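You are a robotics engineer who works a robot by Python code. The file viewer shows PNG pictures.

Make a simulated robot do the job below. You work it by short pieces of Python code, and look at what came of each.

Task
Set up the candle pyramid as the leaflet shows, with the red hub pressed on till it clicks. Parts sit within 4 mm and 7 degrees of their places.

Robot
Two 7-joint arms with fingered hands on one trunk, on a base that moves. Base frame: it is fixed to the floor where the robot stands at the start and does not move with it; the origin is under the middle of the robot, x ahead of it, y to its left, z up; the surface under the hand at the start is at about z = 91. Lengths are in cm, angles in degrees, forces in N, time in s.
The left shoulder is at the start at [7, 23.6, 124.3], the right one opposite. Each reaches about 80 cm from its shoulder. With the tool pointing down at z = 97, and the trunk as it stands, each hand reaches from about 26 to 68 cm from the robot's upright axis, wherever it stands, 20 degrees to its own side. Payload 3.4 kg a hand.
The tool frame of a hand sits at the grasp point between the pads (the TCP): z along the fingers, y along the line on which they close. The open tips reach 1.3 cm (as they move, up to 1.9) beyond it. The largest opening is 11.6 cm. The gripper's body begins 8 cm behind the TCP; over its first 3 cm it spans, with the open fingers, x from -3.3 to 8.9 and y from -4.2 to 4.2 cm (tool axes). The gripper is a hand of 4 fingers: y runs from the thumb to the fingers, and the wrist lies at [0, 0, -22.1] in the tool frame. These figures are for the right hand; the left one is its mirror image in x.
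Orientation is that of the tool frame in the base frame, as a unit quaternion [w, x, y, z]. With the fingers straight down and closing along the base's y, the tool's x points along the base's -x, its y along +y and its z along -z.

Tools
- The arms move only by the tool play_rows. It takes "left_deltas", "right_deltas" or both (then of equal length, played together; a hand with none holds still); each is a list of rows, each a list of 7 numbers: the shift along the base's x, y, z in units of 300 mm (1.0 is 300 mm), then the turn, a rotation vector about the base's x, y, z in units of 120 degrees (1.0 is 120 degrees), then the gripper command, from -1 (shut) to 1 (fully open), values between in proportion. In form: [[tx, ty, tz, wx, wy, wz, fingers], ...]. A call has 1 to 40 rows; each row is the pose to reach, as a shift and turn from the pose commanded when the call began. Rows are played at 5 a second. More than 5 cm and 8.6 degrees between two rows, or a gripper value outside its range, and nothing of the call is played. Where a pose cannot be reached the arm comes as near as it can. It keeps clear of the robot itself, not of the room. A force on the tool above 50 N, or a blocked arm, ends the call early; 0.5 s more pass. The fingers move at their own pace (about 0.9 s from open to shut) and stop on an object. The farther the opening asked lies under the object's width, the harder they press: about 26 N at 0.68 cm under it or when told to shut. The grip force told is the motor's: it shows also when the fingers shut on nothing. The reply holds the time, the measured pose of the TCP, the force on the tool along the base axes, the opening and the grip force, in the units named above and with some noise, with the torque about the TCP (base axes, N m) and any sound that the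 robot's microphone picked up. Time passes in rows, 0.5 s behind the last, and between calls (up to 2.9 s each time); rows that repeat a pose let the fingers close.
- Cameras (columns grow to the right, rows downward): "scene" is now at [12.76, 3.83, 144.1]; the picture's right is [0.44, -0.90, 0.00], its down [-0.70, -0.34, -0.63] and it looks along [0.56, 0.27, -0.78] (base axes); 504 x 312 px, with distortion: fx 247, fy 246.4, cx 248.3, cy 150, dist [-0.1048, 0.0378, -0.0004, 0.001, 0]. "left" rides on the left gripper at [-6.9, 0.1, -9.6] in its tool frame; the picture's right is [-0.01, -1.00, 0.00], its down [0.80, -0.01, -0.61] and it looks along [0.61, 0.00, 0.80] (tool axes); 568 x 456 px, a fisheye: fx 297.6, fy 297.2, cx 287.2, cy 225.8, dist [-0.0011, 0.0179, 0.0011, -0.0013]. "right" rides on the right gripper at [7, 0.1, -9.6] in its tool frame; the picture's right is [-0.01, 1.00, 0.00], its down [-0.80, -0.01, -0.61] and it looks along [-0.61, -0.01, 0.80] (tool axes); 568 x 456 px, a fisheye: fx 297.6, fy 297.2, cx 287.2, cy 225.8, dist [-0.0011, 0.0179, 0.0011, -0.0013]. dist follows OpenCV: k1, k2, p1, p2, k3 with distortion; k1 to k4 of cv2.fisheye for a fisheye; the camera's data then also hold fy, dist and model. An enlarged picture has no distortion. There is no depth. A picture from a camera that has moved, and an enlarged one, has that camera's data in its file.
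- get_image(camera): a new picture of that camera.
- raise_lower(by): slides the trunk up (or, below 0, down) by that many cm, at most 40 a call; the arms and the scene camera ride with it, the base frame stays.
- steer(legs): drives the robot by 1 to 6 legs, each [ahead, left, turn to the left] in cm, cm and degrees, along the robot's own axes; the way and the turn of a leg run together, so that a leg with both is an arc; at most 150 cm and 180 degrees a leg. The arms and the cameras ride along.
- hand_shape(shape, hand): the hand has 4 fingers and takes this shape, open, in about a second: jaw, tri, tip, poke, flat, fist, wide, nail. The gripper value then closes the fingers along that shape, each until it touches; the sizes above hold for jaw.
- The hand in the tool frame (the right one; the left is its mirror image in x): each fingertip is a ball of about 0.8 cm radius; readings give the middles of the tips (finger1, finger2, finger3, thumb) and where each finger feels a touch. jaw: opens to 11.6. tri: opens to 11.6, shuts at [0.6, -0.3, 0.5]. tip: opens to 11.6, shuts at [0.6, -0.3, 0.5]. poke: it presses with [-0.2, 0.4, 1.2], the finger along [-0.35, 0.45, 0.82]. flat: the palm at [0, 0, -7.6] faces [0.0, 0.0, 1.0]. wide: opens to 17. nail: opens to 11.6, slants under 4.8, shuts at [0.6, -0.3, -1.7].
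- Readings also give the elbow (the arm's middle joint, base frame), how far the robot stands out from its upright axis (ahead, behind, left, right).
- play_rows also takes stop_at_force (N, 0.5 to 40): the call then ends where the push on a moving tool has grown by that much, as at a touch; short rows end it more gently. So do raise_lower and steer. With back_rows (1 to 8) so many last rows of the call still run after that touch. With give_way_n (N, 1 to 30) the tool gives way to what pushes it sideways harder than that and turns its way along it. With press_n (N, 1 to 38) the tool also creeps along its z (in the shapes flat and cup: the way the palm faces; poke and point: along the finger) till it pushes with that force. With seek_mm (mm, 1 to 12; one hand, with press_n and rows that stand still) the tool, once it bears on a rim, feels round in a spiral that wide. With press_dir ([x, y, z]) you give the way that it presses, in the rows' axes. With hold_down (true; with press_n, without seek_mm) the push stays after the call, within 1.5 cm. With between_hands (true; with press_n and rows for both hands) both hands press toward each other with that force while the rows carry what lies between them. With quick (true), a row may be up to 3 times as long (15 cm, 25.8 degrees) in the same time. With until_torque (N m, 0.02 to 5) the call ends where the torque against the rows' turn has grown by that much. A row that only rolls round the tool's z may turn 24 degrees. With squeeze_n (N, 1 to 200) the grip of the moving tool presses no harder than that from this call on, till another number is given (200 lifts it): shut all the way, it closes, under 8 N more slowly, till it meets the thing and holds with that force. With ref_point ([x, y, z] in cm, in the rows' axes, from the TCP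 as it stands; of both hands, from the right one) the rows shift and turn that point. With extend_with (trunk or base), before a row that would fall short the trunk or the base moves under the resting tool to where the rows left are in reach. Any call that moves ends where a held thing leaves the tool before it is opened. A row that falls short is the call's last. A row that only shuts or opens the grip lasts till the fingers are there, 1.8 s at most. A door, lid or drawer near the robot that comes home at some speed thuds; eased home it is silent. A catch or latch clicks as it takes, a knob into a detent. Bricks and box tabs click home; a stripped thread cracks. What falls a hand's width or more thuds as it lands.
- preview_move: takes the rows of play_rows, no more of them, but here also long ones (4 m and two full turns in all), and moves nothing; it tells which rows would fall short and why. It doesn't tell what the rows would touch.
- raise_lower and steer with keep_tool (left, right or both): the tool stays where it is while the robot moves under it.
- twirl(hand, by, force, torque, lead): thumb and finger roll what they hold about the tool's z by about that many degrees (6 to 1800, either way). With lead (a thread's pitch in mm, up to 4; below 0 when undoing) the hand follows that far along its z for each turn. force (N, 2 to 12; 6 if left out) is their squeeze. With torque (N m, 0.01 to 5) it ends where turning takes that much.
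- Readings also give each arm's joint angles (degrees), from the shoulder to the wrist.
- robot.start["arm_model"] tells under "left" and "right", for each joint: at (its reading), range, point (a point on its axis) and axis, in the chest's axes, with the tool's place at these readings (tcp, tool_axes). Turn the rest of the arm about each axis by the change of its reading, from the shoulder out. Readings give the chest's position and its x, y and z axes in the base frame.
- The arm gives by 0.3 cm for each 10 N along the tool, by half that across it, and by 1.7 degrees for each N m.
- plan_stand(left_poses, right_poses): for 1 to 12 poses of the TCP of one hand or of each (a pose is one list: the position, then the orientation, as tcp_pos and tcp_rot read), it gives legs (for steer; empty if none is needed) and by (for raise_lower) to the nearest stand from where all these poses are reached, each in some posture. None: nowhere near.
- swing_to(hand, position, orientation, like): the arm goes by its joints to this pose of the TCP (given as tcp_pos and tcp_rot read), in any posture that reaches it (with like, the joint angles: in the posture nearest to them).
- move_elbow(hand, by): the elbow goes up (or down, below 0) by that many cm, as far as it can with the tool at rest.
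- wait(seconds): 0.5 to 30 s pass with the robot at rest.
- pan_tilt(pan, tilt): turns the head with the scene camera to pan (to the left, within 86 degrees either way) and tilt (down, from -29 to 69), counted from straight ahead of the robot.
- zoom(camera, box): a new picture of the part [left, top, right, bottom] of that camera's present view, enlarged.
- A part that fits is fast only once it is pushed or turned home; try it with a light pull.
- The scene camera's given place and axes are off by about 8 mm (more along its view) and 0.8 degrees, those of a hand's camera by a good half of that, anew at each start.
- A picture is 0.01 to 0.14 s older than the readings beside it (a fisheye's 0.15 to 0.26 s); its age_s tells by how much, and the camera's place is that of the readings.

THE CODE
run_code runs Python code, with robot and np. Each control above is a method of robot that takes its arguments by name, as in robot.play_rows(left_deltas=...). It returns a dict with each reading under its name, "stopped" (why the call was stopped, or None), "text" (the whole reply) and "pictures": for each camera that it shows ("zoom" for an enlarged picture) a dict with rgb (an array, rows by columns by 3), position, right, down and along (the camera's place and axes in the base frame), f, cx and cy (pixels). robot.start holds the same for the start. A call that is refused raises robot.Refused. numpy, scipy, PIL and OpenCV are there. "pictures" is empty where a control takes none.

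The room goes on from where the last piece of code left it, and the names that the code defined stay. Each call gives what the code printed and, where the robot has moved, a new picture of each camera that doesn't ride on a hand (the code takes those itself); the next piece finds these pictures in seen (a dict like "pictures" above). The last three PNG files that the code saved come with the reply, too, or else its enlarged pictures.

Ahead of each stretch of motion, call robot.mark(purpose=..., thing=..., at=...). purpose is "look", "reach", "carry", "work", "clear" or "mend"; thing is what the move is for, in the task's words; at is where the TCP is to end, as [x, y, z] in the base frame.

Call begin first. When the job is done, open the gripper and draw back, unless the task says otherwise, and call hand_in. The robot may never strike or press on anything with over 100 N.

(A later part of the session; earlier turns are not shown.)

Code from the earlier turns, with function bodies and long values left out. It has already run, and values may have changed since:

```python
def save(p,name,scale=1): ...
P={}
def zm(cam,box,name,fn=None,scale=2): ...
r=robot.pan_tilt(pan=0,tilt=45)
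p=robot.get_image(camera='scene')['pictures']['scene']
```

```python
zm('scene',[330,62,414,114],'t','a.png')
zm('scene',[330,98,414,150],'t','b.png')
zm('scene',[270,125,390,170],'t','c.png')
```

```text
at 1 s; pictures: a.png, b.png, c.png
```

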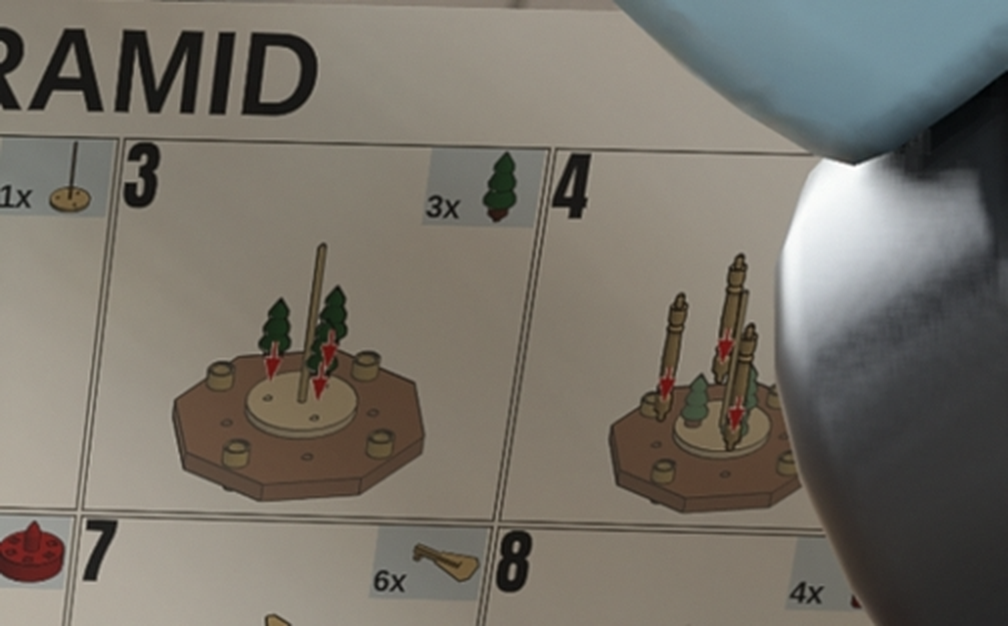

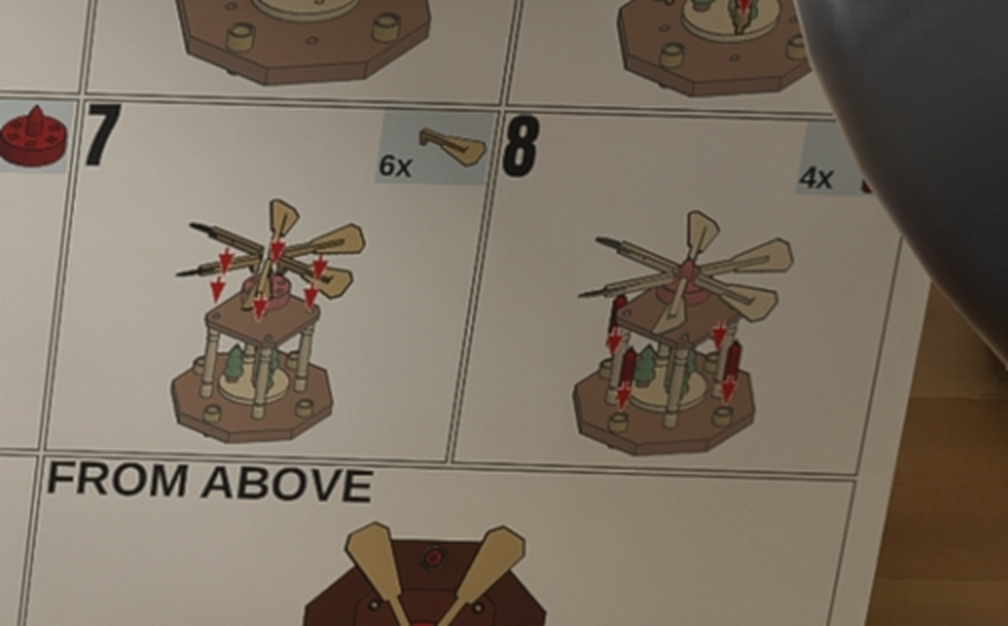

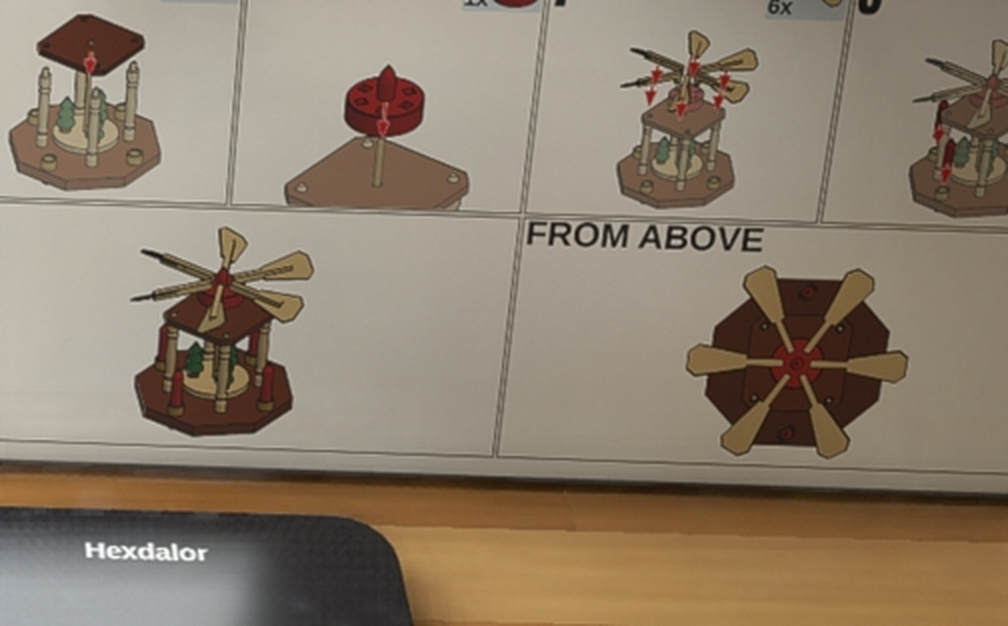

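```python
zm('scene',[272,130,322,168],'t','a.png')
zm('scene',[340,135,390,170],'t','b.png')
zm('scene',[335,102,380,138],'t','c.png')
```

```text
at 1 s; pictures: a.png, b.png, c.png
```

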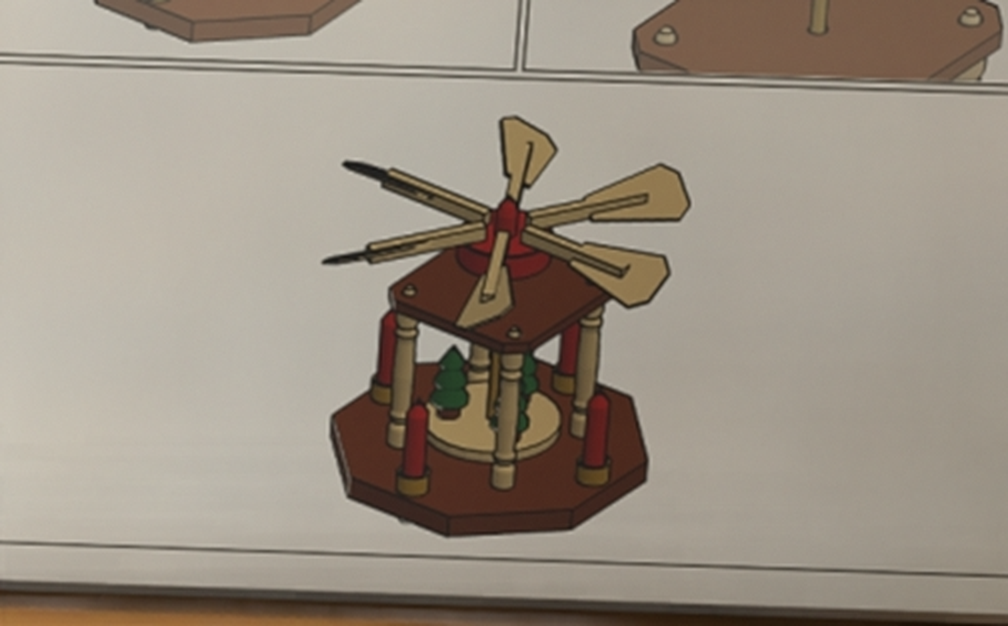

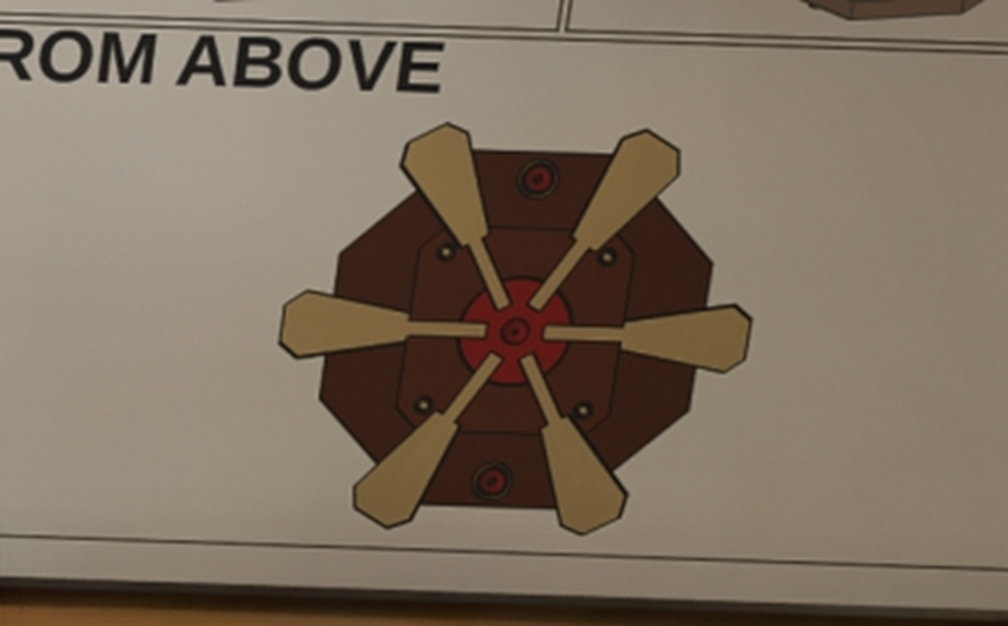

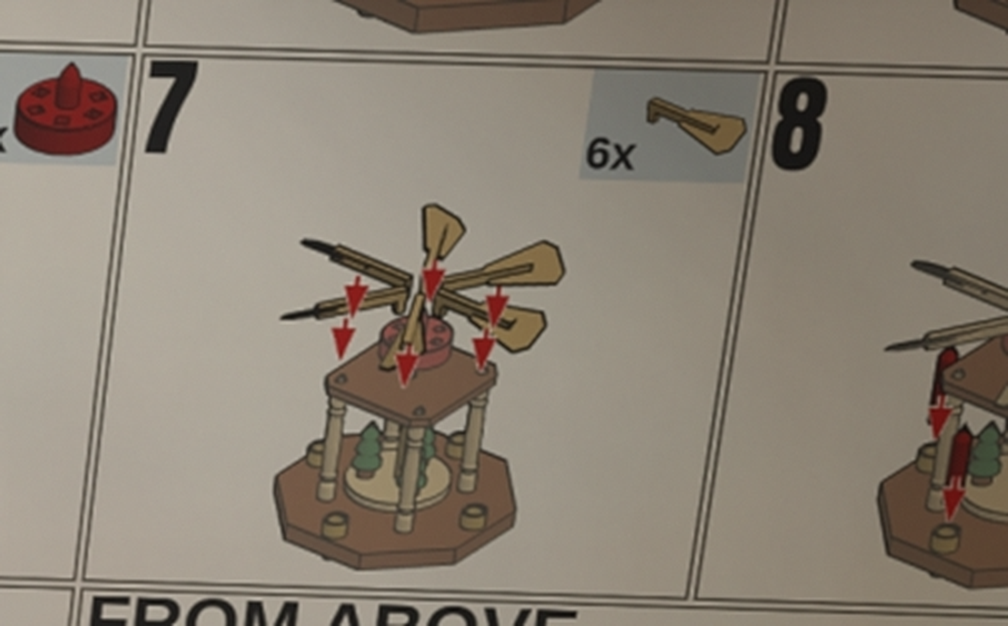

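```python
zm('scene',[80,150,180,235],'s1_base','a.png')
zm('scene',[155,190,250,255],'s1_hub','b.png')
zm('scene',[160,118,250,208],'s1_cols','c.png')
zm('scene',[5,140,115,250],'s1_blades')
zm('scene',[70,215,154,255],'s1_trees')
zm('scene',[105,135,189,175],'s1_cand')
```

```text
at 1 s; pictures: a.png, b.png, c.png
```

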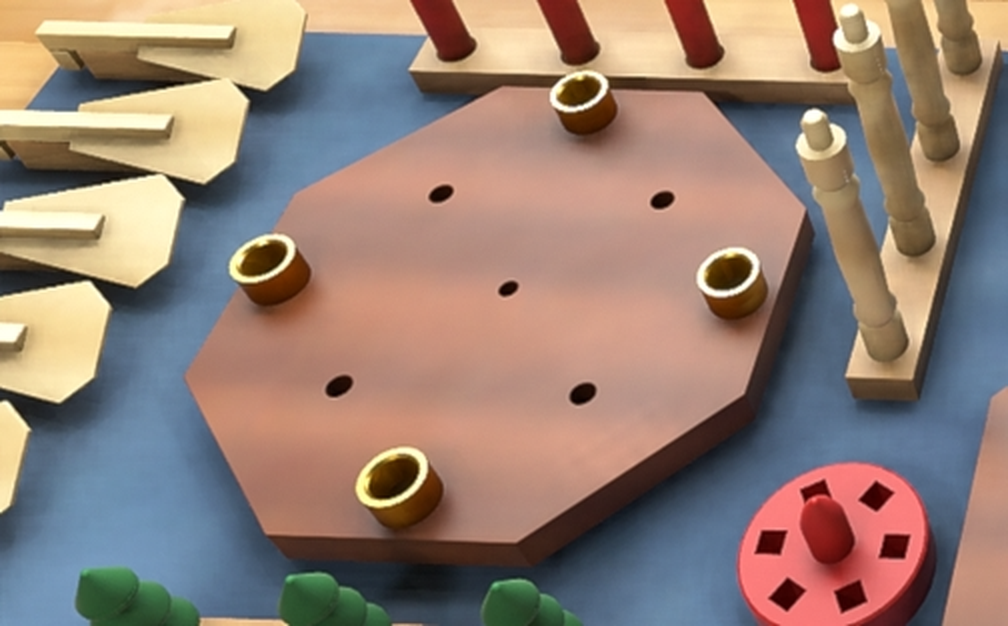

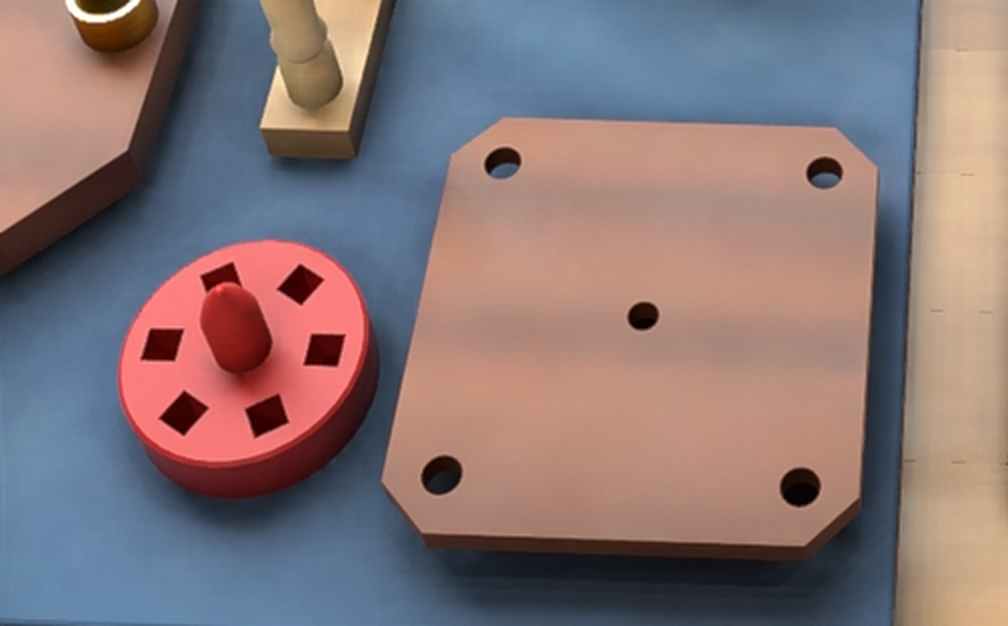

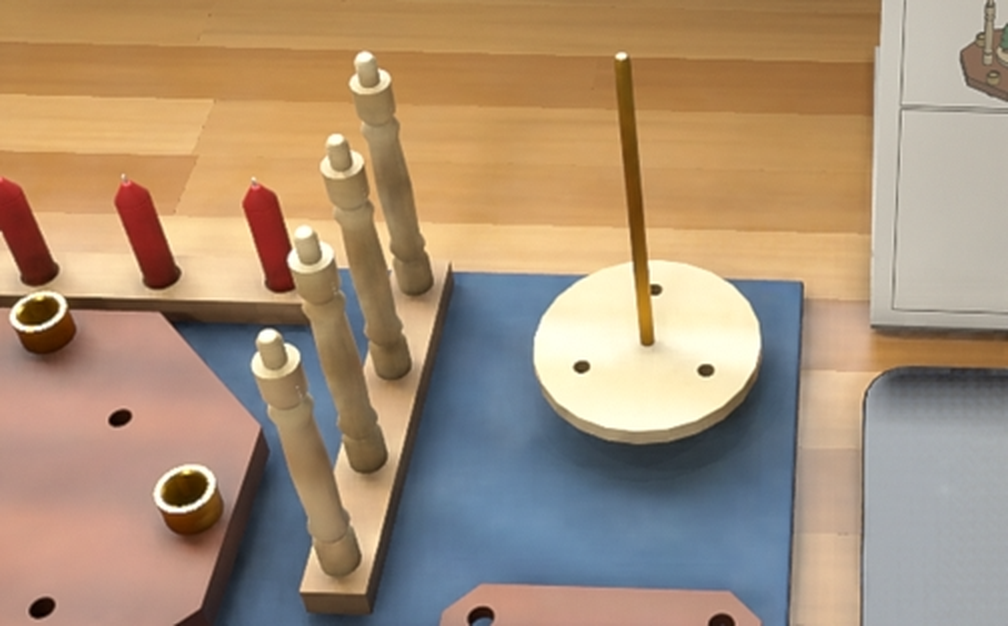

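```python
save(P['s1_blades'],'a.png',2);save(P['s1_trees'],'b.png',2);save(P['s1_cand'],'c.png',2)
```

```text
at 1 s; pictures: a.png, b.png, c.png
```

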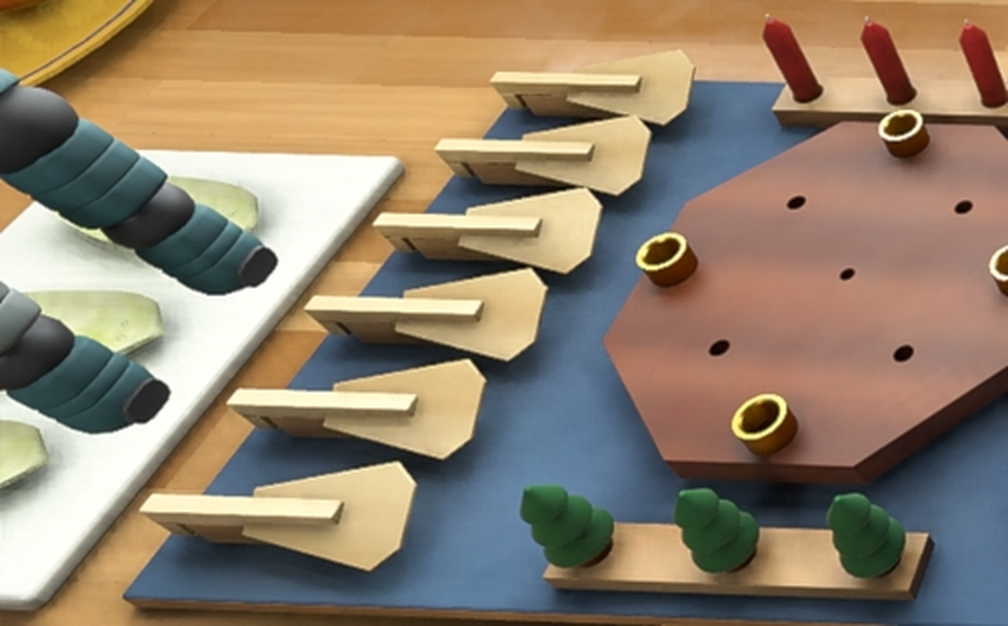

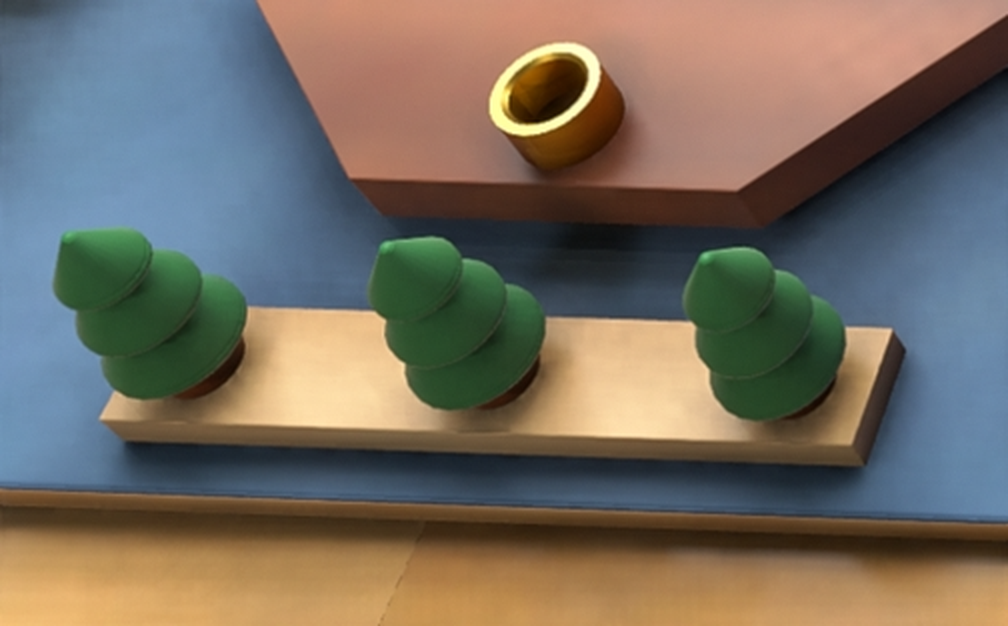

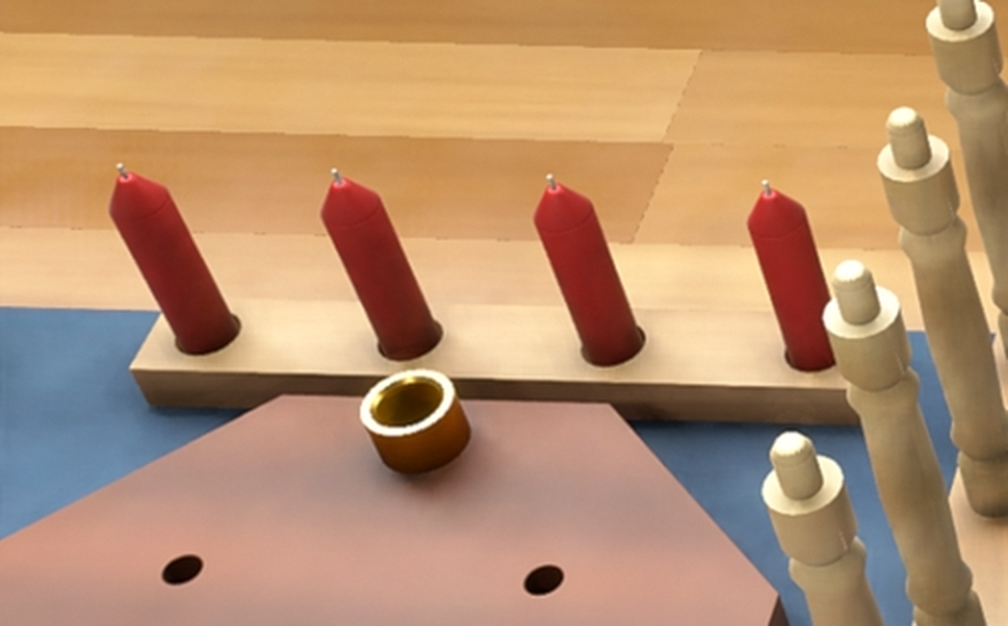

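```python
lib = r'''
import numpy as np, cv2
from PIL import Image, ImageDraw
from scipy.spatial.transform import Rotation as Rot
from scipy.optimize import least_squares
def camR(p):
    R=np.array([p['right'],p['down'],p['along']],float).T
    u,s,vt=np.linalg.svd(R); return u@vt
def cpose(p,D):
    d=D[p['cam']]
    R=camR(p); t=np.array(p['position'],float)
    t=t+R@d[3:6]; R=R@Rot.from_rotvec(d[:3]).as_matrix()
    e=D.get(p.get('view'))
    if e is not None:
        t=t+R@e[3:6]; R=R@Rot.from_rotvec(e[:3]).as_matrix()
    return R,t
def proj(p,X,D):
    R,t=cpose(p,D); Y=(np.asarray(X,float)-t)@R
    return np.stack([p['f']*Y[...,0]/Y[...,2]+p['cx'],p['f']*Y[...,1]/Y[...,2]+p['cy']],-1)
def ray(p,uv,D):
    R,t=cpose(p,D); d=R@np.array([(uv[0]-p['cx'])/p['f'],(uv[1]-p['cy'])/p['f'],1]); return t,d/np.linalg.norm(d)
def onz(p,uv,z,D):
    t,d=ray(p,uv,D); return t+d*(z-t[2])/d[2]
def tri(obs,D):
    A=np.zeros((3,3));b=np.zeros(3);rs=[]
    for p,uv in obs:
        t,d=ray(p,uv,D); M=np.eye(3)-np.outer(d,d); A+=M;b+=M@t; rs.append((t,M))
    X=np.linalg.solve(A,b); return X,[float(np.linalg.norm(M@(X-t))) for t,M in rs]
def nat(u,v,s=2): return np.array([(u+.5)/s-.5,(v+.5)/s-.5])
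def hole(p,uv,rad=12,frac=0.5):
    im=np.asarray(p['rgb']).astype(float); g=im[...,0]*0.8+im[...,1]*0.2
    u0,v0=int(round(uv[0])),int(round(uv[1]))
    x0,y0=max(0,u0-rad),max(0,v0-rad); w=g[y0:v0+rad+1,x0:u0+rad+1]
    S=4
    W=cv2.resize(w,None,fx=S,fy=S,interpolation=cv2.INTER_CUBIC)
    bg=np.median(np.r_[W[0],W[-1],W[:,0],W[:,-1]])
    c=((u0-x0)*S+S//2,(v0-y0)*S+S//2)
    lo=np.percentile(W[max(0,c[1]-2*S):c[1]+2*S,max(0,c[0]-2*S):c[0]+2*S],60)
    m=(W<lo+(bg-lo)*frac).astype(np.uint8)
    n,l,st,ce=cv2.connectedComponentsWithStats(m)
    if n<2: return None
    k=l[c[1],c[0]]
    if k==0: k=1+np.argmin(np.linalg.norm(ce[1:]-c,axis=1))
    cs,_=cv2.findContours((l==k).astype(np.uint8),cv2.RETR_EXTERNAL,cv2.CHAIN_APPROX_NONE)
    h=cv2.convexHull(cs[0]); M=cv2.moments(h)
    if M['m00']==0: return None
    cx,cy=M['m10']/M['m00'],M['m01']/M['m00']
    p['_last']=(h[:,0,:]+.5)/S-.5+[x0,y0]
    return np.array([(cx+.5)/S-.5+x0,(cy+.5)/S-.5+y0])
'''
open('lib.py','w').write(lib); exec(lib)
for k,p in P.items():
    p['cam']={'s':'scene','r':'right','l':'left','t':'scene'}[k[0]]
    p['view']='v_'+k.split('_')[0]
D={c:np.zeros(6) for c in ['scene','right','left']}
OBS=[]  # (picname, pointname, uv)
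def addh(pic,d,rad=12):
    for n,(u,v) in d.items():
        uv=hole(P[pic],nat(u,v),rad); 
        if np.linalg.norm(uv-nat(u,v))>1.5: print('moved',pic,n,uv-nat(u,v))
        OBS.append((pic,n,uv))
def addp(pic,d):
    for n,(u,v) in d.items(): OBS.append((pic,n,nat(u,v)))
addh('s_base',dict(C=(462,295),Hnl=(285,334),Hnr=(505,428),Hfl=(423,176),Hfr=(634,257)))
addh('s1_base',dict(C=(508,288),Hnl=(339,386),Hnr=(583,393),Hfl=(441,193),Hfr=(662,199)))
addh('r_base',dict(C=(476,721),Hnl=(692,568),Hnr=(394,556),Hfl=(548,865),Hfr=(286,856)),14)
addh('l_trees',dict(C=(236,293),Hnl=(110,455),Hnr=(303,473),Hfl=(147,54),Hfr=(398,85)),18)
addh('s_hub',dict(Rc=(572,322),Rnl=(373,380),Rnr=(663,515),Rfl=(493,154),Rfr=(764,268)),13)
addh('s1_hub',dict(Rc=(643,316),Rnl=(441,475),Rnr=(800,487),Rfl=(503,163),Rfr=(824,172)),14)
addh('r_hub',dict(Rc=(348,612),Rnl=(576,371),Rnr=(163,352),Rfl=(509,837),Rfr=(152,823)),19)
addh('l_trees',dict(Rc=(649,628),Rnl=(516,726),Rnr=(661,737),Rfl=(634,493),Rfr=(811,510)),11)
addh('s_cols',dict(Tl=(560,442),Tr=(690,491)),9)
addh('s1_cols',dict(Tl=(581,367),Tr=(706,370)),9)
addh('r_shaft',dict(Tl=(404,511),Tr=(192,503)),12)
def alltri(D):
    out={}
    for n in sorted(set(o[1] for o in OBS)):
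        ob=[(P[o[0]],o[2]) for o in OBS if o[1]==n]
        if len(ob)>1:
            X,e=tri(ob,D); out[n]=X; print(n,X.round(2),np.round(e,2))
    return out
X=alltri(D)
```

```text
C [50.93 30.54 94.  ] [0.67 0.64 0.66 0.74]
Hfl [55.34 34.61 94.  ] [0.74 0.7  0.7  0.82]
Hfr [54.89 26.09 94.17] [0.7  0.66 0.71 0.71]
Hnl [46.94 35.03 93.81] [0.63 0.62 0.61 0.75]
Hnr [46.51 26.47 94.01] [0.6  0.58 0.62 0.66]
Rc [41.85  7.12 93.75] [0.45 0.46 0.58 0.43]
Rfl [46.22 11.17 93.8 ] [0.52 0.51 0.62 0.5 ]
Rfr [45.86  2.77 93.87] [0.47 0.47 0.62 0.41]
Rnl [37.83 11.5  93.65] [0.43 0.44 0.54 0.45]
Rnr [37.48  3.07 93.72] [0.38 0.4  0.54 0.38]
Tl [58.63  8.98 92.04] [0.07 0.4  0.46]
Tr [58.18  3.84 92.41] [0.13 0.42 0.54]
at 1 s; pictures: none, as the robot has not moved
```

```python
addp('s_base',dict(B1=(408,551),B2=(188,454),B3=(154,275),B4=(291,129),B5=(509,85),B6=(703,156),B7=(778,318),B8=(664,490)))
addp('s1_base',dict(B1=(519,542),B2=(267,535),B3=(185,377),B4=(297,193),B5=(502,86),B6=(704,92),B7=(807,211),B8=(746,394)))
addp('r_base',dict(B1=(488,313),B2=(805,328),B3=(881,583),B4=(724,864),B7=(116,846),B8=(197,553)))
addp('l_trees',dict(B1=(259,643),B2=(97,631),B7=(551,116),B8=(429,483)))
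addp('s_cols',dict(K1=(286,301),K2=(347,211),K3=(402,129),K4=(453,53),S=(738,129),M_fr=(819,435)))
addp('s1_cols',dict(K1=(269,334),K2=(304,230),K3=(337,139),K4=(365,56),S=(622,56),M_fr=(803,282)))
addp('r_shaft',dict(K1=(1015,301),K2=(933,572),K3=(865,801),K4=(807,997),S=(329,910),M_fr=(50,735)))
addp('l_trees',dict(K1=(958,140)))
addp('s_trees',dict(G1=(215,68),G2=(444,172),G3=(686,284)))
addp('s1_trees',dict(G1=(68,237),G2=(386,247),G3=(707,257)))
addp('r_base',dict(G1=(1116,145),G2=(842,130),G3=(563,119)))
addp('l_blade',dict(G1=(1015,638)))
addp('l_trees',dict(G2=(178,719),G3=(300,731)))
addp('s_cand',dict(W1=(189,98),W2=(360,155),W3=(538,216),W4=(724,280)))
addp('s1_cand',dict(W1=(120,166),W2=(335,172),W3=(550,177),W4=(765,183)))
addp('r_shaft',dict(W4=(975,837)))
# blades: a = peg end near corner, b = peg end far corner, c = outer end far corner, d= outer end near corner
addp('s_blades',dict(A1a=(180,433),A1b=(192,420),A1c=(361,496),A1d=(349,511),M_nl=(145,520),A1e=(368,583),A1f=(423,474)))
addp('s1_blades',dict(A1a=(139,510),A1b=(149,494),A1c=(343,499),A1d=(335,516),M_nl=(123,598),A1e=(370,570),A1f=(401,461)))
addp('l_blade',dict(A1a=(176,560),A1b=(164,514),A1c=(545,542),A1d=(550,587),M_nl=(231,684),A1e=(649,673),A1f=(610,456)))
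addp('s_blades',dict(A2a=(278,349),A2b=(290,337),A2c=(455,407),A2d=(444,421),A2e=(463,490),A2f=(515,385)))
addp('s1_blades',dict(A2a=(227,403),A2b=(236,389),A2c=(417,394),A2d=(410,409),A2e=(445,459),A2f=(472,359)))
addp('l_blade',dict(A2a=(88,232),A2b=(73,173),A2c=(503,209),A2d=(511,267),A2e=(624,388),A2f=(576,91)))
addp('r_base',dict(A2e=(1021,565),A2f=(991,719),A3e=(912,742),A3f=(887,884),A4e=(816,896),A4f=(794,1026),A4a=(1109,967),A4b=(1093,988),A5a=(1006,1097),A5b=(993,1115)))
addp('s_blades',dict(A3e=(551,404),A3f=(601,304),A4e=(631,324),A4f=(678,228),A4a=(453,199),A4b=(464,188),A5a=(531,132),A5b=(541,121)))
addp('s1_blades',dict(A3e=(509,361),A3f=(533,268),A4e=(565,273),A4f=(586,187),A4a=(373,224),A4b=(380,213),A5a=(434,149),A5b=(441,139)))
def BA(OBS,D0=None,extra=None,viewsig=(0.0008,0.03),verbose=True,cams=('scene','right','left')):
    names=sorted(set(o[1] for o in OBS)); names=[n for n in names if sum(o[1]==n for o in OBS)>1]
    obs=[o for o in OBS if o[1] in names]
    views=sorted(set(P[o[0]]['view'] for o in obs))
    D0=D0 or {c:np.zeros(6) for c in cams}
    keys=list(cams)+views
    x0=np.concatenate([D0.get(k,np.zeros(6)) for k in keys]+[tri([(P[o[0]],o[2]) for o in obs if o[1]==n],D0)[0] for n in names])
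    bypic={}
    for o in obs: bypic.setdefault(o[0],[]).append(o)
    idx={n:i for i,n in enumerate(names)}
    bp={k:(np.array([idx[o[1]] for o in v]),np.array([o[2] for o in v])) for k,v in bypic.items()}
    def unpack(x):
        Dd={k:x[6*i:6*i+6] for i,k in enumerate(keys)}; Xs=x[6*len(keys):].reshape(-1,3); return Dd,Xs
    def res(x):
        Dd,Xs=unpack(x); r=[]
        for k,(ii,uv) in bp.items(): r.append(((proj(P[k],Xs[ii],Dd)-uv)/0.6).ravel())
        for c in cams:
            s=1 if c=='scene' else 0.55
            r.append(Dd[c]/(s*np.array([.008,.008,.008,.45,.45,.7])))
        for v in views: r.append(Dd[v]/np.array([viewsig[0]]*3+[viewsig[1]]*3))
        if extra: r.append(np.array(extra({n:Xs[i] for n,i in idx.items()},Dd)))
        return np.concatenate(r)
    s=least_squares(res,x0,loss='soft_l1',f_scale=2.0,x_scale='jac')
    Dd,Xs=unpack(s.x)
    cov=np.linalg.inv(s.jac.T@s.jac); sd=np.sqrt(np.diag(cov))
    Xd={n:Xs[i] for n,i in idx.items()}
    if verbose:
        for i,k in enumerate(keys): print(k,np.degrees(Dd[k][:3]).round(2),Dd[k][3:].round(2),'sd',np.degrees(sd[6*i:6*i+3]).round(2),sd[6*i+3:6*i+6].round(2))
        for k,(ii,uv) in bp.items():
            e=np.linalg.norm(proj(P[k],Xs[ii],Dd)-uv,axis=1); print(k,'rms %.2f'%np.sqrt((e**2).mean()),[(names[i],round(x,1)) for i,x in zip(ii,e) if x>1.5])
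    SD={n:sd[6*len(keys)+3*i:6*len(keys)+3*i+3] for n,i in idx.items()}
    return Dd,Xd,SD
def extra(X,Dd):
    r=[]
    for grp in (['C','Hnl','Hnr','Hfl','Hfr']+['B%d'%i for i in range(1,9)],['M_fr','M_nl'],['G1','G2','G3'],['K1','K2','K3','K4'],['W1','W2','W3','W4'],['A1e','A2e','A3e','A4e'],['A1f','A2f','A3f','A4f']):
        z=np.array([X[n][2] for n in grp]); r+=list((z-z.mean())/0.03)
    return r
D,X,SD=BA(OBS,extra=extra)
for n in X: print(n,X[n].round(2),SD[n].round(2))
```

```text
scene [1.74 0.96 0.56] [ 0.2   0.85 -0.38] sd [0.16 0.17 0.17] [0.16 0.26 0.23]
right [ 1.45  0.03 -0.7 ] [-0.14  1.26  0.32] sd [0.2  0.15 0.19] [0.17 0.33 0.23]
left [ 0.49 -0.26 -0.25] [ 0.63  0.03 -0.16] sd [0.21 0.16 0.17] [0.34 0.21 0.3 ]
v_l [ 0.01 -0.01 -0.01] [ 0.01  0.   -0.  ] sd [0.05 0.05 0.05] [0.03 0.03 0.03]
v_r [ 0.02  0.   -0.01] [-0.    0.01  0.  ] sd [0.05 0.05 0.05] [0.03 0.03 0.03]
v_s [-0.02  0.04 -0.09] [0.01 0.02 0.09] sd [0.04 0.05 0.06] [0.03 0.03 0.06]
v_s1 [ 0.03 -0.03  0.11] [-0.   -0.02 -0.09] sd [0.05 0.04 0.07] [0.03 0.03 0.06]
s_base rms 0.73 [('B3', np.float64(1.5)), ('B4', np.float64(1.6))]
s1_base rms 0.96 [('B2', np.float64(1.6)), ('B3', np.float64(1.5)), ('B4', np.float64(2.0))]
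r_base rms 26.76 [('C', np.float64(3.9)), ('Hnl', np.float64(3.7)), ('Hfl', np.float64(6.9)), ('Hfr', np.float64(4.0)), ('B3', np.float64(2.9)), ('B4', np.float64(6.7)), ('G1', np.float64(4.4)), ('G2', np.float64(1.6)), ('A2e', np.float64(82.1)), ('A2f', np.float64(76.7)), ('A3e', np.float64(36.3)), ('A3f', np.float64(34.4)), ('A4e', np.float64(31.7)), ('A4f', np.float64(29.7)), ('A4a', np.float64(2.3))]
l_trees rms 1.93 [('C', np.float64(1.6)), ('Hnl', np.float64(2.6)), ('Hnr', np.float64(2.3)), ('Rfr', np.float64(2.6)), ('B1', np.float64(2.1)), ('B2', np.float64(2.7)), ('K1', np.float64(1.8)), ('G2', np.float64(3.8)), ('G3', np.float64(2.5))]
s_hub rms 0.24 []
s1_hub rms 1.21 [('Rnr', np.float64(1.8))]
r_hub rms 1.41 [('Rnr', np.float64(2.6))]
s_cols rms 1.64 [('K2', np.float64(1.7)), ('S', np.float64(3.0)), ('M_fr', np.float64(2.3))]
s1_cols rms 1.28 [('K4', np.float64(1.5)), ('M_fr', np.float64(2.4))]
r_shaft rms 4.04 [('Tr', np.float64(1.5)), ('K1', np.float64(10.6)), ('S', np.float64(2.7)), ('M_fr', np.float64(4.4)), ('W4', np.float64(1.6))]
s_trees rms 1.11 [('G2', np.float64(1.5))]
s1_trees rms 0.68 []
l_blade rms 5.59 [('G1', np.float64(3.6)), ('M_nl', np.float64(1.8)), ('A1e', np.float64(11.5)), ('A1f', np.float64(16.4)), ('A2e', np.float64(3.9)), ('A2f', np.float64(1.5))]
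s_cand rms 0.54 []
s1_cand rms 0.63 []
s_blades rms 12.33 [('A1e', np.float64(28.7)), ('A1f', np.float64(25.9)), ('A2e', np.float64(28.3)), ('A2f', np.float64(28.5)), ('A3e', np.float64(2.4)), ('A3f', np.float64(2.4)), ('A4e', np.float64(2.0)), ('A4f', np.float64(2.0)), ('A4a', np.float64(4.0)), ('A4b', np.float64(4.7)), ('A5a', np.float64(3.6)), ('A5b', np.float64(3.3))]
s1_blades rms 10.26 [('A1d', np.float64(1.6)), ('M_nl', np.float64(1.6)), ('A1e', np.float64(23.8)), ('A1f', np.float64(20.5)), ('A2e', np.float64(23.8)), ('A2f', np.float64(22.9)), ('A3e', np.float64(5.7)), ('A3f', np.float64(5.2)), ('A4e', np.float64(5.4)), ('A4f', np.float64(5.0)), ('A4a', np.float64(1.8)), ('A4b', np.float64(1.8)), ('A5b', np.float64(2.0))]
A1a [39.96 54.47 94.95] [0.3  0.47 0.36]
A1b [40.69 54.48 94.96] [0.31 0.47 0.36]
A1c [40.29 46.33 95.07] [0.29 0.41 0.36]
A1d [39.56 46.36 94.98] [0.29 0.41 0.36]
A1e [37.92 46.22 89.62] [0.29 0.42 0.43]
A1f [41.98 46.17 91.81] [0.31 0.42 0.39]
A2a [44.88 54.27 94.98] [0.33 0.48 0.37]
A2b [45.63 54.26 95.  ] [0.33 0.48 0.37]
A2c [45.2  46.13 95.12] [0.32 0.41 0.36]
A2d [44.46 46.14 95.02] [0.32 0.41 0.36]
A2e [43.5  45.46 89.56] [0.33 0.42 0.42]
A2f [47.52 45.22 91.75] [0.34 0.41 0.38]
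A3e [51.04 47.71 89.46] [0.41 0.48 0.43]
A3f [55.13 47.6  91.66] [0.42 0.47 0.39]
A4a [62.02 62.99 86.76] [0.5  0.65 0.5 ]
A4b [63.07 63.36 86.48] [0.5  0.65 0.49]
A4e [56.39 47.56 89.48] [0.44 0.48 0.42]
A4f [60.51 47.48 91.67] [0.46 0.47 0.39]
A5a [67.95 62.93 86.58] [0.54 0.67 0.5 ]
A5b [68.82 62.94 86.6 ] [0.55 0.69 0.51]
B1 [41.47 25.97 95.04] [0.28 0.27 0.35]
B2 [41.79 34.04 95.07] [0.29 0.33 0.35]
B3 [47.66 39.32 95.11] [0.34 0.37 0.35]
B4 [55.82 39.1  95.1 ] [0.4  0.38 0.35]
B5 [61.48 33.32 95.06] [0.43 0.35 0.35]
B6 [61.04 25.24 95.06] [0.42 0.3  0.35]
B7 [54.96 19.81 95.05] [0.37 0.25 0.35]
B8 [46.83 20.1  95.05] [0.31 0.24 0.35]
C [51.43 29.65 95.06] [0.35 0.31 0.35]
G1 [38.6  36.18 98.76] [0.27 0.34 0.33]
G2 [38.3  30.2  98.75] [0.26 0.29 0.33]
G3 [38.07 24.23 98.65] [0.25 0.25 0.33]
Hfl [55.91 33.68 95.07] [0.38 0.34 0.35]
Hfr [55.45 25.28 95.07] [0.37 0.29 0.35]
Hnl [47.38 34.01 95.05] [0.32 0.33 0.35]
Hnr [46.96 25.63 95.04] [0.31 0.28 0.35]
K1 [ 49.49  15.96 106.11] [0.32 0.22 0.3 ]
K2 [ 54.33  15.84 106.05] [0.36 0.23 0.3 ]
K3 [ 58.85  15.62 106.09] [0.39 0.24 0.3 ]
K4 [ 63.38  15.41 106.13] [0.43 0.24 0.3 ]
M_fr [65.02 -0.91 92.18] [0.47 0.22 0.38]
M_nl [37.67 55.42 92.14] [0.3  0.48 0.38]
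Rc [42.45  6.52 94.09] [0.28 0.18 0.36]
Rfl [46.8  10.54 94.3 ] [0.31 0.2  0.35]
Rfr [46.53  2.11 94.05] [0.31 0.18 0.36]
Rnl [38.37 10.92 94.14] [0.25 0.19 0.35]
Rnr [38.05  2.49 93.92] [0.25 0.17 0.36]
S [ 59.27   5.38 109.31] [0.4  0.2  0.31]
Tl [57.31  7.79 95.6 ] [0.39 0.21 0.37]
Tr [57.24  2.96 95.38] [0.39 0.2  0.37]
W1 [ 63.88  36.18 100.43] [0.46 0.38 0.35]
W2 [ 63.61  31.01 100.43] [0.45 0.34 0.35]
W3 [ 63.33  25.86 100.43] [0.44 0.31 0.35]
W4 [ 62.99  20.67 100.44] [0.43 0.27 0.34]
at 1 s; pictures: none, as the robot has not moved
```

```python
OBS=[o for o in OBS if not (o[0]=='r_base' and o[1][0]=='A')]
addp('r_base',dict(A3e=(1021,565),A3f=(991,719),A4e=(912,742),A4f=(887,884),A5e=(816,896),A5f=(794,1026),A5a=(1109,967),A5b=(1093,988),A6a=(1006,1097),A6b=(993,1115)))
addp('s_blades',dict(A6a=(605,71),A6b=(614,61),A5e=(706,250),A5f=(749,158)))
addp('s1_blades',dict(A6a=(490,81),A6b=(496,72),A5e=(618,195),A5f=(636,116)))
OBS=[o for o in OBS if not (o[0]=='l_trees' and o[1]=='K1')]
D,X,SD=BA(OBS,extra=extra)
for n in X: print(n,X[n].round(2),SD[n].round(2))
```

```text
scene [0.74 0.69 0.47] [ 0.13  0.07 -0.31] sd [0.11 0.14 0.13] [0.12 0.17 0.18]
right [ 0.14 -0.22 -0.1 ] [ 0.09 -0.03 -0.22] sd [0.14 0.13 0.15] [0.13 0.18 0.21]
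left [-0.2   0.26 -0.21] [ 0.03 -0.12 -0.02] sd [0.17 0.14 0.15] [0.2  0.21 0.21]
v_l [-0.01  0.01 -0.01] [ 0. -0. -0.] sd [0.05 0.05 0.05] [0.03 0.03 0.03]
v_r [ 0.   -0.01 -0.  ] [ 0. -0. -0.] sd [0.05 0.05 0.05] [0.03 0.03 0.03]
v_s [ 0.01 -0.    0.  ] [0.   0.01 0.01] sd [0.04 0.04 0.04] [0.03 0.03 0.03]
v_s1 [-0.    0.01 -0.  ] [-0.   -0.01 -0.01] sd [0.04 0.04 0.04] [0.03 0.03 0.03]
s_base rms 0.38 []
s1_base rms 0.68 [('B7', np.float64(1.5))]
r_base rms 0.61 [('B7', np.float64(1.5))]
l_trees rms 0.87 [('G2', np.float64(2.2)), ('G3', np.float64(2.3))]
s_hub rms 0.29 []
s1_hub rms 0.31 []
r_hub rms 0.13 []
s_cols rms 0.40 []
s1_cols rms 0.46 []
r_shaft rms 0.20 []
s_trees rms 0.58 []
s1_trees rms 0.33 []
l_blade rms 0.55 []
s_cand rms 0.22 []
s1_cand rms 0.29 []
s_blades rms 0.48 []
s1_blades rms 0.63 []
A1a [39.45 54.68 94.87] [0.23 0.3  0.32]
A1b [40.18 54.69 94.88] [0.23 0.3  0.32]
A1c [39.84 46.62 94.95] [0.22 0.25 0.31]
A1d [39.11 46.65 94.85] [0.22 0.25 0.32]
A1e [37.54 45.04 93.45] [0.21 0.25 0.32]
A1f [41.21 44.85 95.5 ] [0.22 0.25 0.31]
A2a [44.35 54.49 94.84] [0.25 0.3  0.32]
A2b [45.09 54.47 94.87] [0.25 0.3  0.33]
A2c [44.73 46.44 94.92] [0.23 0.26 0.32]
A2d [44.   46.46 94.82] [0.23 0.26 0.32]
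A2e [42.44 44.82 93.44] [0.22 0.25 0.32]
A2f [46.11 44.63 95.5 ] [0.23 0.25 0.31]
A3e [47.34 44.6  93.45] [0.24 0.26 0.32]
A3f [51.03 44.37 95.51] [0.26 0.26 0.31]
A4a [54.67 54.69 94.24] [0.91 1.15 1.11]
A4b [54.53 53.67 95.27] [0.89 1.11 1.07]
A4e [52.22 44.42 93.45] [0.26 0.26 0.32]
A4f [55.94 44.24 95.5 ] [0.28 0.26 0.31]
A5a [59.1  53.91 94.8 ] [0.31 0.33 0.33]
A5b [59.91 54.03 94.71] [0.31 0.33 0.33]
A5e [57.08 44.12 93.52] [0.29 0.28 0.34]
A5f [60.87 44.09 95.43] [0.3  0.29 0.33]
A6a [63.99 53.66 94.79] [0.33 0.34 0.34]
A6b [64.78 53.76 94.72] [0.34 0.34 0.34]
B1 [41.3  26.39 94.58] [0.2  0.17 0.31]
B2 [41.65 34.53 94.57] [0.21 0.2  0.31]
B3 [47.57 39.91 94.58] [0.24 0.23 0.31]
B4 [55.62 39.59 94.6 ] [0.27 0.24 0.31]
B5 [61.11 33.7  94.58] [0.29 0.23 0.31]
B6 [60.73 25.61 94.58] [0.28 0.2  0.31]
B7 [54.79 20.17 94.57] [0.25 0.17 0.31]
B8 [46.64 20.46 94.6 ] [0.21 0.16 0.31]
C [51.2  30.07 94.58] [0.24 0.2  0.31]
G1 [38.38 36.57 98.48] [0.2  0.21 0.29]
G2 [38.11 30.58 98.46] [0.19 0.18 0.29]
G3 [37.85 24.55 98.44] [0.18 0.16 0.29]
Hfl [55.61 34.09 94.59] [0.26 0.22 0.31]
Hfr [55.22 25.67 94.59] [0.25 0.19 0.31]
Hnl [47.18 34.47 94.57] [0.23 0.21 0.31]
Hnr [46.79 26.04 94.57] [0.22 0.18 0.31]
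K1 [ 49.33  16.31 105.87] [0.21 0.15 0.28]
K2 [ 53.92  16.09 105.88] [0.24 0.16 0.28]
K3 [ 58.52  15.89 105.87] [0.26 0.17 0.28]
K4 [ 63.14  15.69 105.87] [0.28 0.18 0.28]
M_fr [64.69 -0.68 91.95] [0.3  0.18 0.33]
M_nl [37.14 55.72 91.94] [0.23 0.3  0.33]
Rc [42.11  6.79 94.08] [0.19 0.14 0.32]
Rfl [46.51 10.82 94.12] [0.21 0.15 0.31]
Rfr [46.13  2.39 94.09] [0.2  0.15 0.32]
Rnl [38.09 11.2  94.06] [0.18 0.14 0.31]
Rnr [37.71  2.77 94.04] [0.17 0.14 0.32]
S [ 58.39   5.56 109.62] [0.26 0.16 0.28]
Tl [57.15  8.07 95.13] [0.26 0.16 0.33]
Tr [56.93  3.21 95.12] [0.26 0.16 0.33]
W1 [64.12 36.94 99.45] [0.32 0.25 0.31]
W2 [63.89 31.72 99.45] [0.31 0.23 0.31]
W3 [63.64 26.51 99.44] [0.31 0.21 0.31]
W4 [63.37 21.29 99.44] [0.29 0.19 0.31]
at 1 s; pictures: none, as the robot has not moved
```

```python
import time
def onaxis(p,uv,xy,D):
    t,d=ray(p,uv,D); s=np.dot(np.array(xy[:2])-t[:2],d[:2])/np.dot(d[:2],d[:2]); Q=t+s*d
    return round(Q[2],2), round(float(np.cross(d[:2]/np.linalg.norm(d[:2]),Q[:2]-np.array(xy[:2]))),2)
def Z(pic,u,v,z): return onz(P[pic],nat(u,v),z,D).round(2)
def hd(pic,u,v,z,rad=14):
    p=P[pic]; hole(p,nat(u,v),rad); Q=np.array([onz(p,q,z,D) for q in p['_last']])[:,:2].astype(np.float32)
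    return np.round(2*np.sqrt(cv2.contourArea(Q)/np.pi),3)
print('holes C,H',hd('r_base',476,721,94.58),hd('r_base',394,556,94.58),'roof',hd('r_hub',348,612,94.08,19),hd('r_hub',163,352,94.08,19),'T',hd('r_shaft',192,503,95.12,12))
print('col1 top peg w',[onaxis(P['s_cand'],nat(*q),X['K2'],D) for q in [(783,400),(821,400),(762,428),(834,428),(798,428)]])
print('col1',[onaxis(P['s_base'],nat(*q),X['K1'],D) for q in [(797,492),(843,492),(820,492),(813,250),(866,250),(839,250),(811,290),(861,290),(809,315),(858,315)]])
print('shaft',[onaxis(P['s_cols'],nat(*q),X['S'],D) for q in [(629,438),(645,438),(637,440),(729,135),(747,135)]])
print('turntable',Z('r_shaft',101,548,95.12),Z('r_shaft',487,548,95.12),Z('r_shaft',293,562,95.12),Z('r_shaft',283,674,95.12))
for n,ob in dict(cupN=[('s_base',315,442),('s1_base',393,475),('r_base',653,388),('l_trees',191,592)],cupR=[('s_base',683,355),('s1_base',730,269),('r_base',217,720),('l_trees',472,293)],cupL=[('s_base',251,183),('s1_base',263,255),('r_base',786,742)],cupF=[('s_base',585,113),('s1_base',579,90)],
   hubtip=[('s_hub',249,163),('s1_hub',222,290),('r_hub',843,577)], hubL=[('s_hub',187,189),('s1_hub',162,344),('r_hub',892,577)],hubR=[('s_hub',309,246),('s1_hub',324,350),('r_hub',709,568)],
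   rackK=[('s_base',834,540),('s1_base',914,380),('r_shaft',768,53)],rackG=[('s_trees',744,497),('s1_trees',853,444),('r_base',396,74)],rackW=[('s_cand',138,279),('s1_cand',130,367),('r_base',566,1057)],
   roofc=[('s_hub',651,564),('s1_hub',806,547),('r_hub',156,258)]).items():
    Q,e=tri([(P[a],nat(u,v)) for a,u,v in ob],D); print(n,Q.round(2),np.round(e,2))
print('cup in/out',[Z('r_hub',*q,95.8) for q in [(905,1048),(999,1048),(917,1048),(987,1048)]])
print('hub',[Z('r_hub',*q,94.1) for q in [(660,570),(942,560),(687,591),(723,592),(731,545),(695,544),(769,575),(857,575)]])
print('roof',[Z('r_hub',*q,94.08) for q in [(156,258),(600,281),(645,361),(567,850),(508,904),(143,889),(93,831),(94,335)]])
print('counter edge',Z('l_blade',0,797,91.2),Z('l_blade',1130,867,91.2))
print('candle',[onaxis(P['s_cand'],nat(*q),X['W3'],D) for q in [(511,262),(565,262),(510,385),(560,385),(538,228)]])
print('tree',[onaxis(P['s_trees'],nat(*q),X['G2'],D) for q in [(416,210),(492,205),(418,255),(515,245),(420,295),(534,285)]])
```

```text
holes C,H 0.612 0.822 roof 0.714 0.891 T 0.636
col1 top peg w [(np.float64(105.22), 0.38), (np.float64(105.32), -0.41), (np.float64(104.39), 0.75), (np.float64(104.59), -0.75), (np.float64(104.48), 0.0)]
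col1 [(np.float64(93.56), 0.71), (np.float64(93.76), -0.73), (np.float64(93.64), -0.01), (np.float64(104.44), 0.72), (np.float64(104.6), -0.71), (np.float64(104.51), 0.02), (np.float64(102.85), 0.7), (np.float64(103.01), -0.68), (np.float64(101.81), 0.71), (np.float64(101.97), -0.67)]
shaft [(np.float64(95.18), 0.28), (np.float64(95.43), -0.26), (np.float64(95.2), -0.01), (np.float64(109.32), 0.18), (np.float64(109.48), -0.32)]
turntable [58.01  1.07 95.12] [58.08 10.07 95.12] [58.39  5.56 95.12] [61.3   5.39 95.12]
cupN [42.87 30.43 95.95] [0.01 0.03 0.03 0.01]
cupR [50.79 21.71 96.03] [0.03 0.08 0.07 0.03]
cupL [51.44 38.21 96.22] [0.04 0.06 0.04]
cupF [59.49 29.66 96.08] [0.01 0.01]
hubtip [41.49 16.56 96.7 ] [0.04 0.06 0.04]
hubL [41.59 18.61 93.91] [0.02 0.01 0.01]
hubR [41.39 14.59 93.86] [0.03 0.02 0.01]
rackK [48.   15.23 93.35] [0.03 0.03 0.  ]
rackG [36.63 23.13 93.04] [0.03 0.04 0.  ]
rackW [62.94 38.46 93.63] [0.01 0.02 0.02]
roofc [36.29  2.63 94.02] [0.01 0.03 0.05]
cup in/out [array([50.89, 20.67, 95.8 ]), array([50.91, 22.96, 95.8 ]), array([50.89, 20.96, 95.8 ]), array([50.91, 22.66, 95.8 ])]
hub [array([41.41, 13.49, 94.1 ]), array([41.29, 19.53, 94.1 ]), array([41.79, 14.14, 94.1 ]), array([41.81, 14.92, 94.1 ]), array([40.99, 14.93, 94.1 ]), array([40.96, 14.16, 94.1 ]), array([41.52, 15.86, 94.1 ]), array([41.54, 17.76, 94.1 ])]
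roof [array([36.29,  2.68, 94.08]), array([36.72, 11.49, 94.08]), array([37.95, 12.59, 94.08]), array([46.79, 12.22, 94.08]), array([47.94, 10.96, 94.08]), array([47.54,  2.15, 94.08]), array([46.29,  1.  , 94.08]), array([37.43,  1.4 , 94.08])]
counter edge [34.56 63.11 91.2 ] [33.32 32.98 91.2 ]
candle [(np.float64(97.95), 0.68), (np.float64(97.97), -0.71), (np.float64(93.71), 0.69), (np.float64(93.73), -0.66), (np.float64(99.06), -0.0)]
tree [(np.float64(97.54), 0.74), (np.float64(96.97), -0.79), (np.float64(96.05), 0.98), (np.float64(95.4), -1.03), (np.float64(94.68), 1.21), (np.float64(93.8), -1.19)]
at 1 s; pictures: none, as the robot has not moved
```

```python
def T2(ob):
    Q,e=tri([(P[a],nat(u,v)) for a,u,v in ob],D); print(Q.round(2),np.round(e,2)); return Q
btn=T2([('l_trees',163,868),('r_blades',58,500)])
print(Z('r_blades',80,562,btn[2]),Z('r_blades',150,200,btn[2]),Z('l_trees',200,818,btn[2]))
def zmm(cam,box,name,fn=None,scale=2,view=None):
    p=zm(cam,box,name,fn,scale); p['cam']=cam; p['view']=view; return p
zmm('scene',[60,230,260,312],'x1','a.png',view='v_s1')
zmm('right',[180,200,420,400],'x2','b.png',view='v_r')
zmm('scene',[0,20,260,150],'x3','c.png',view='v_s1')
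```

```text
[13.77 12.65 23.24] [0.12 0.12]
[19.56 16.25 23.24] [-8.45 21.52 23.24] [22.53  7.29 23.24]
at 1 s; pictures: a.png, b.png, c.png
```

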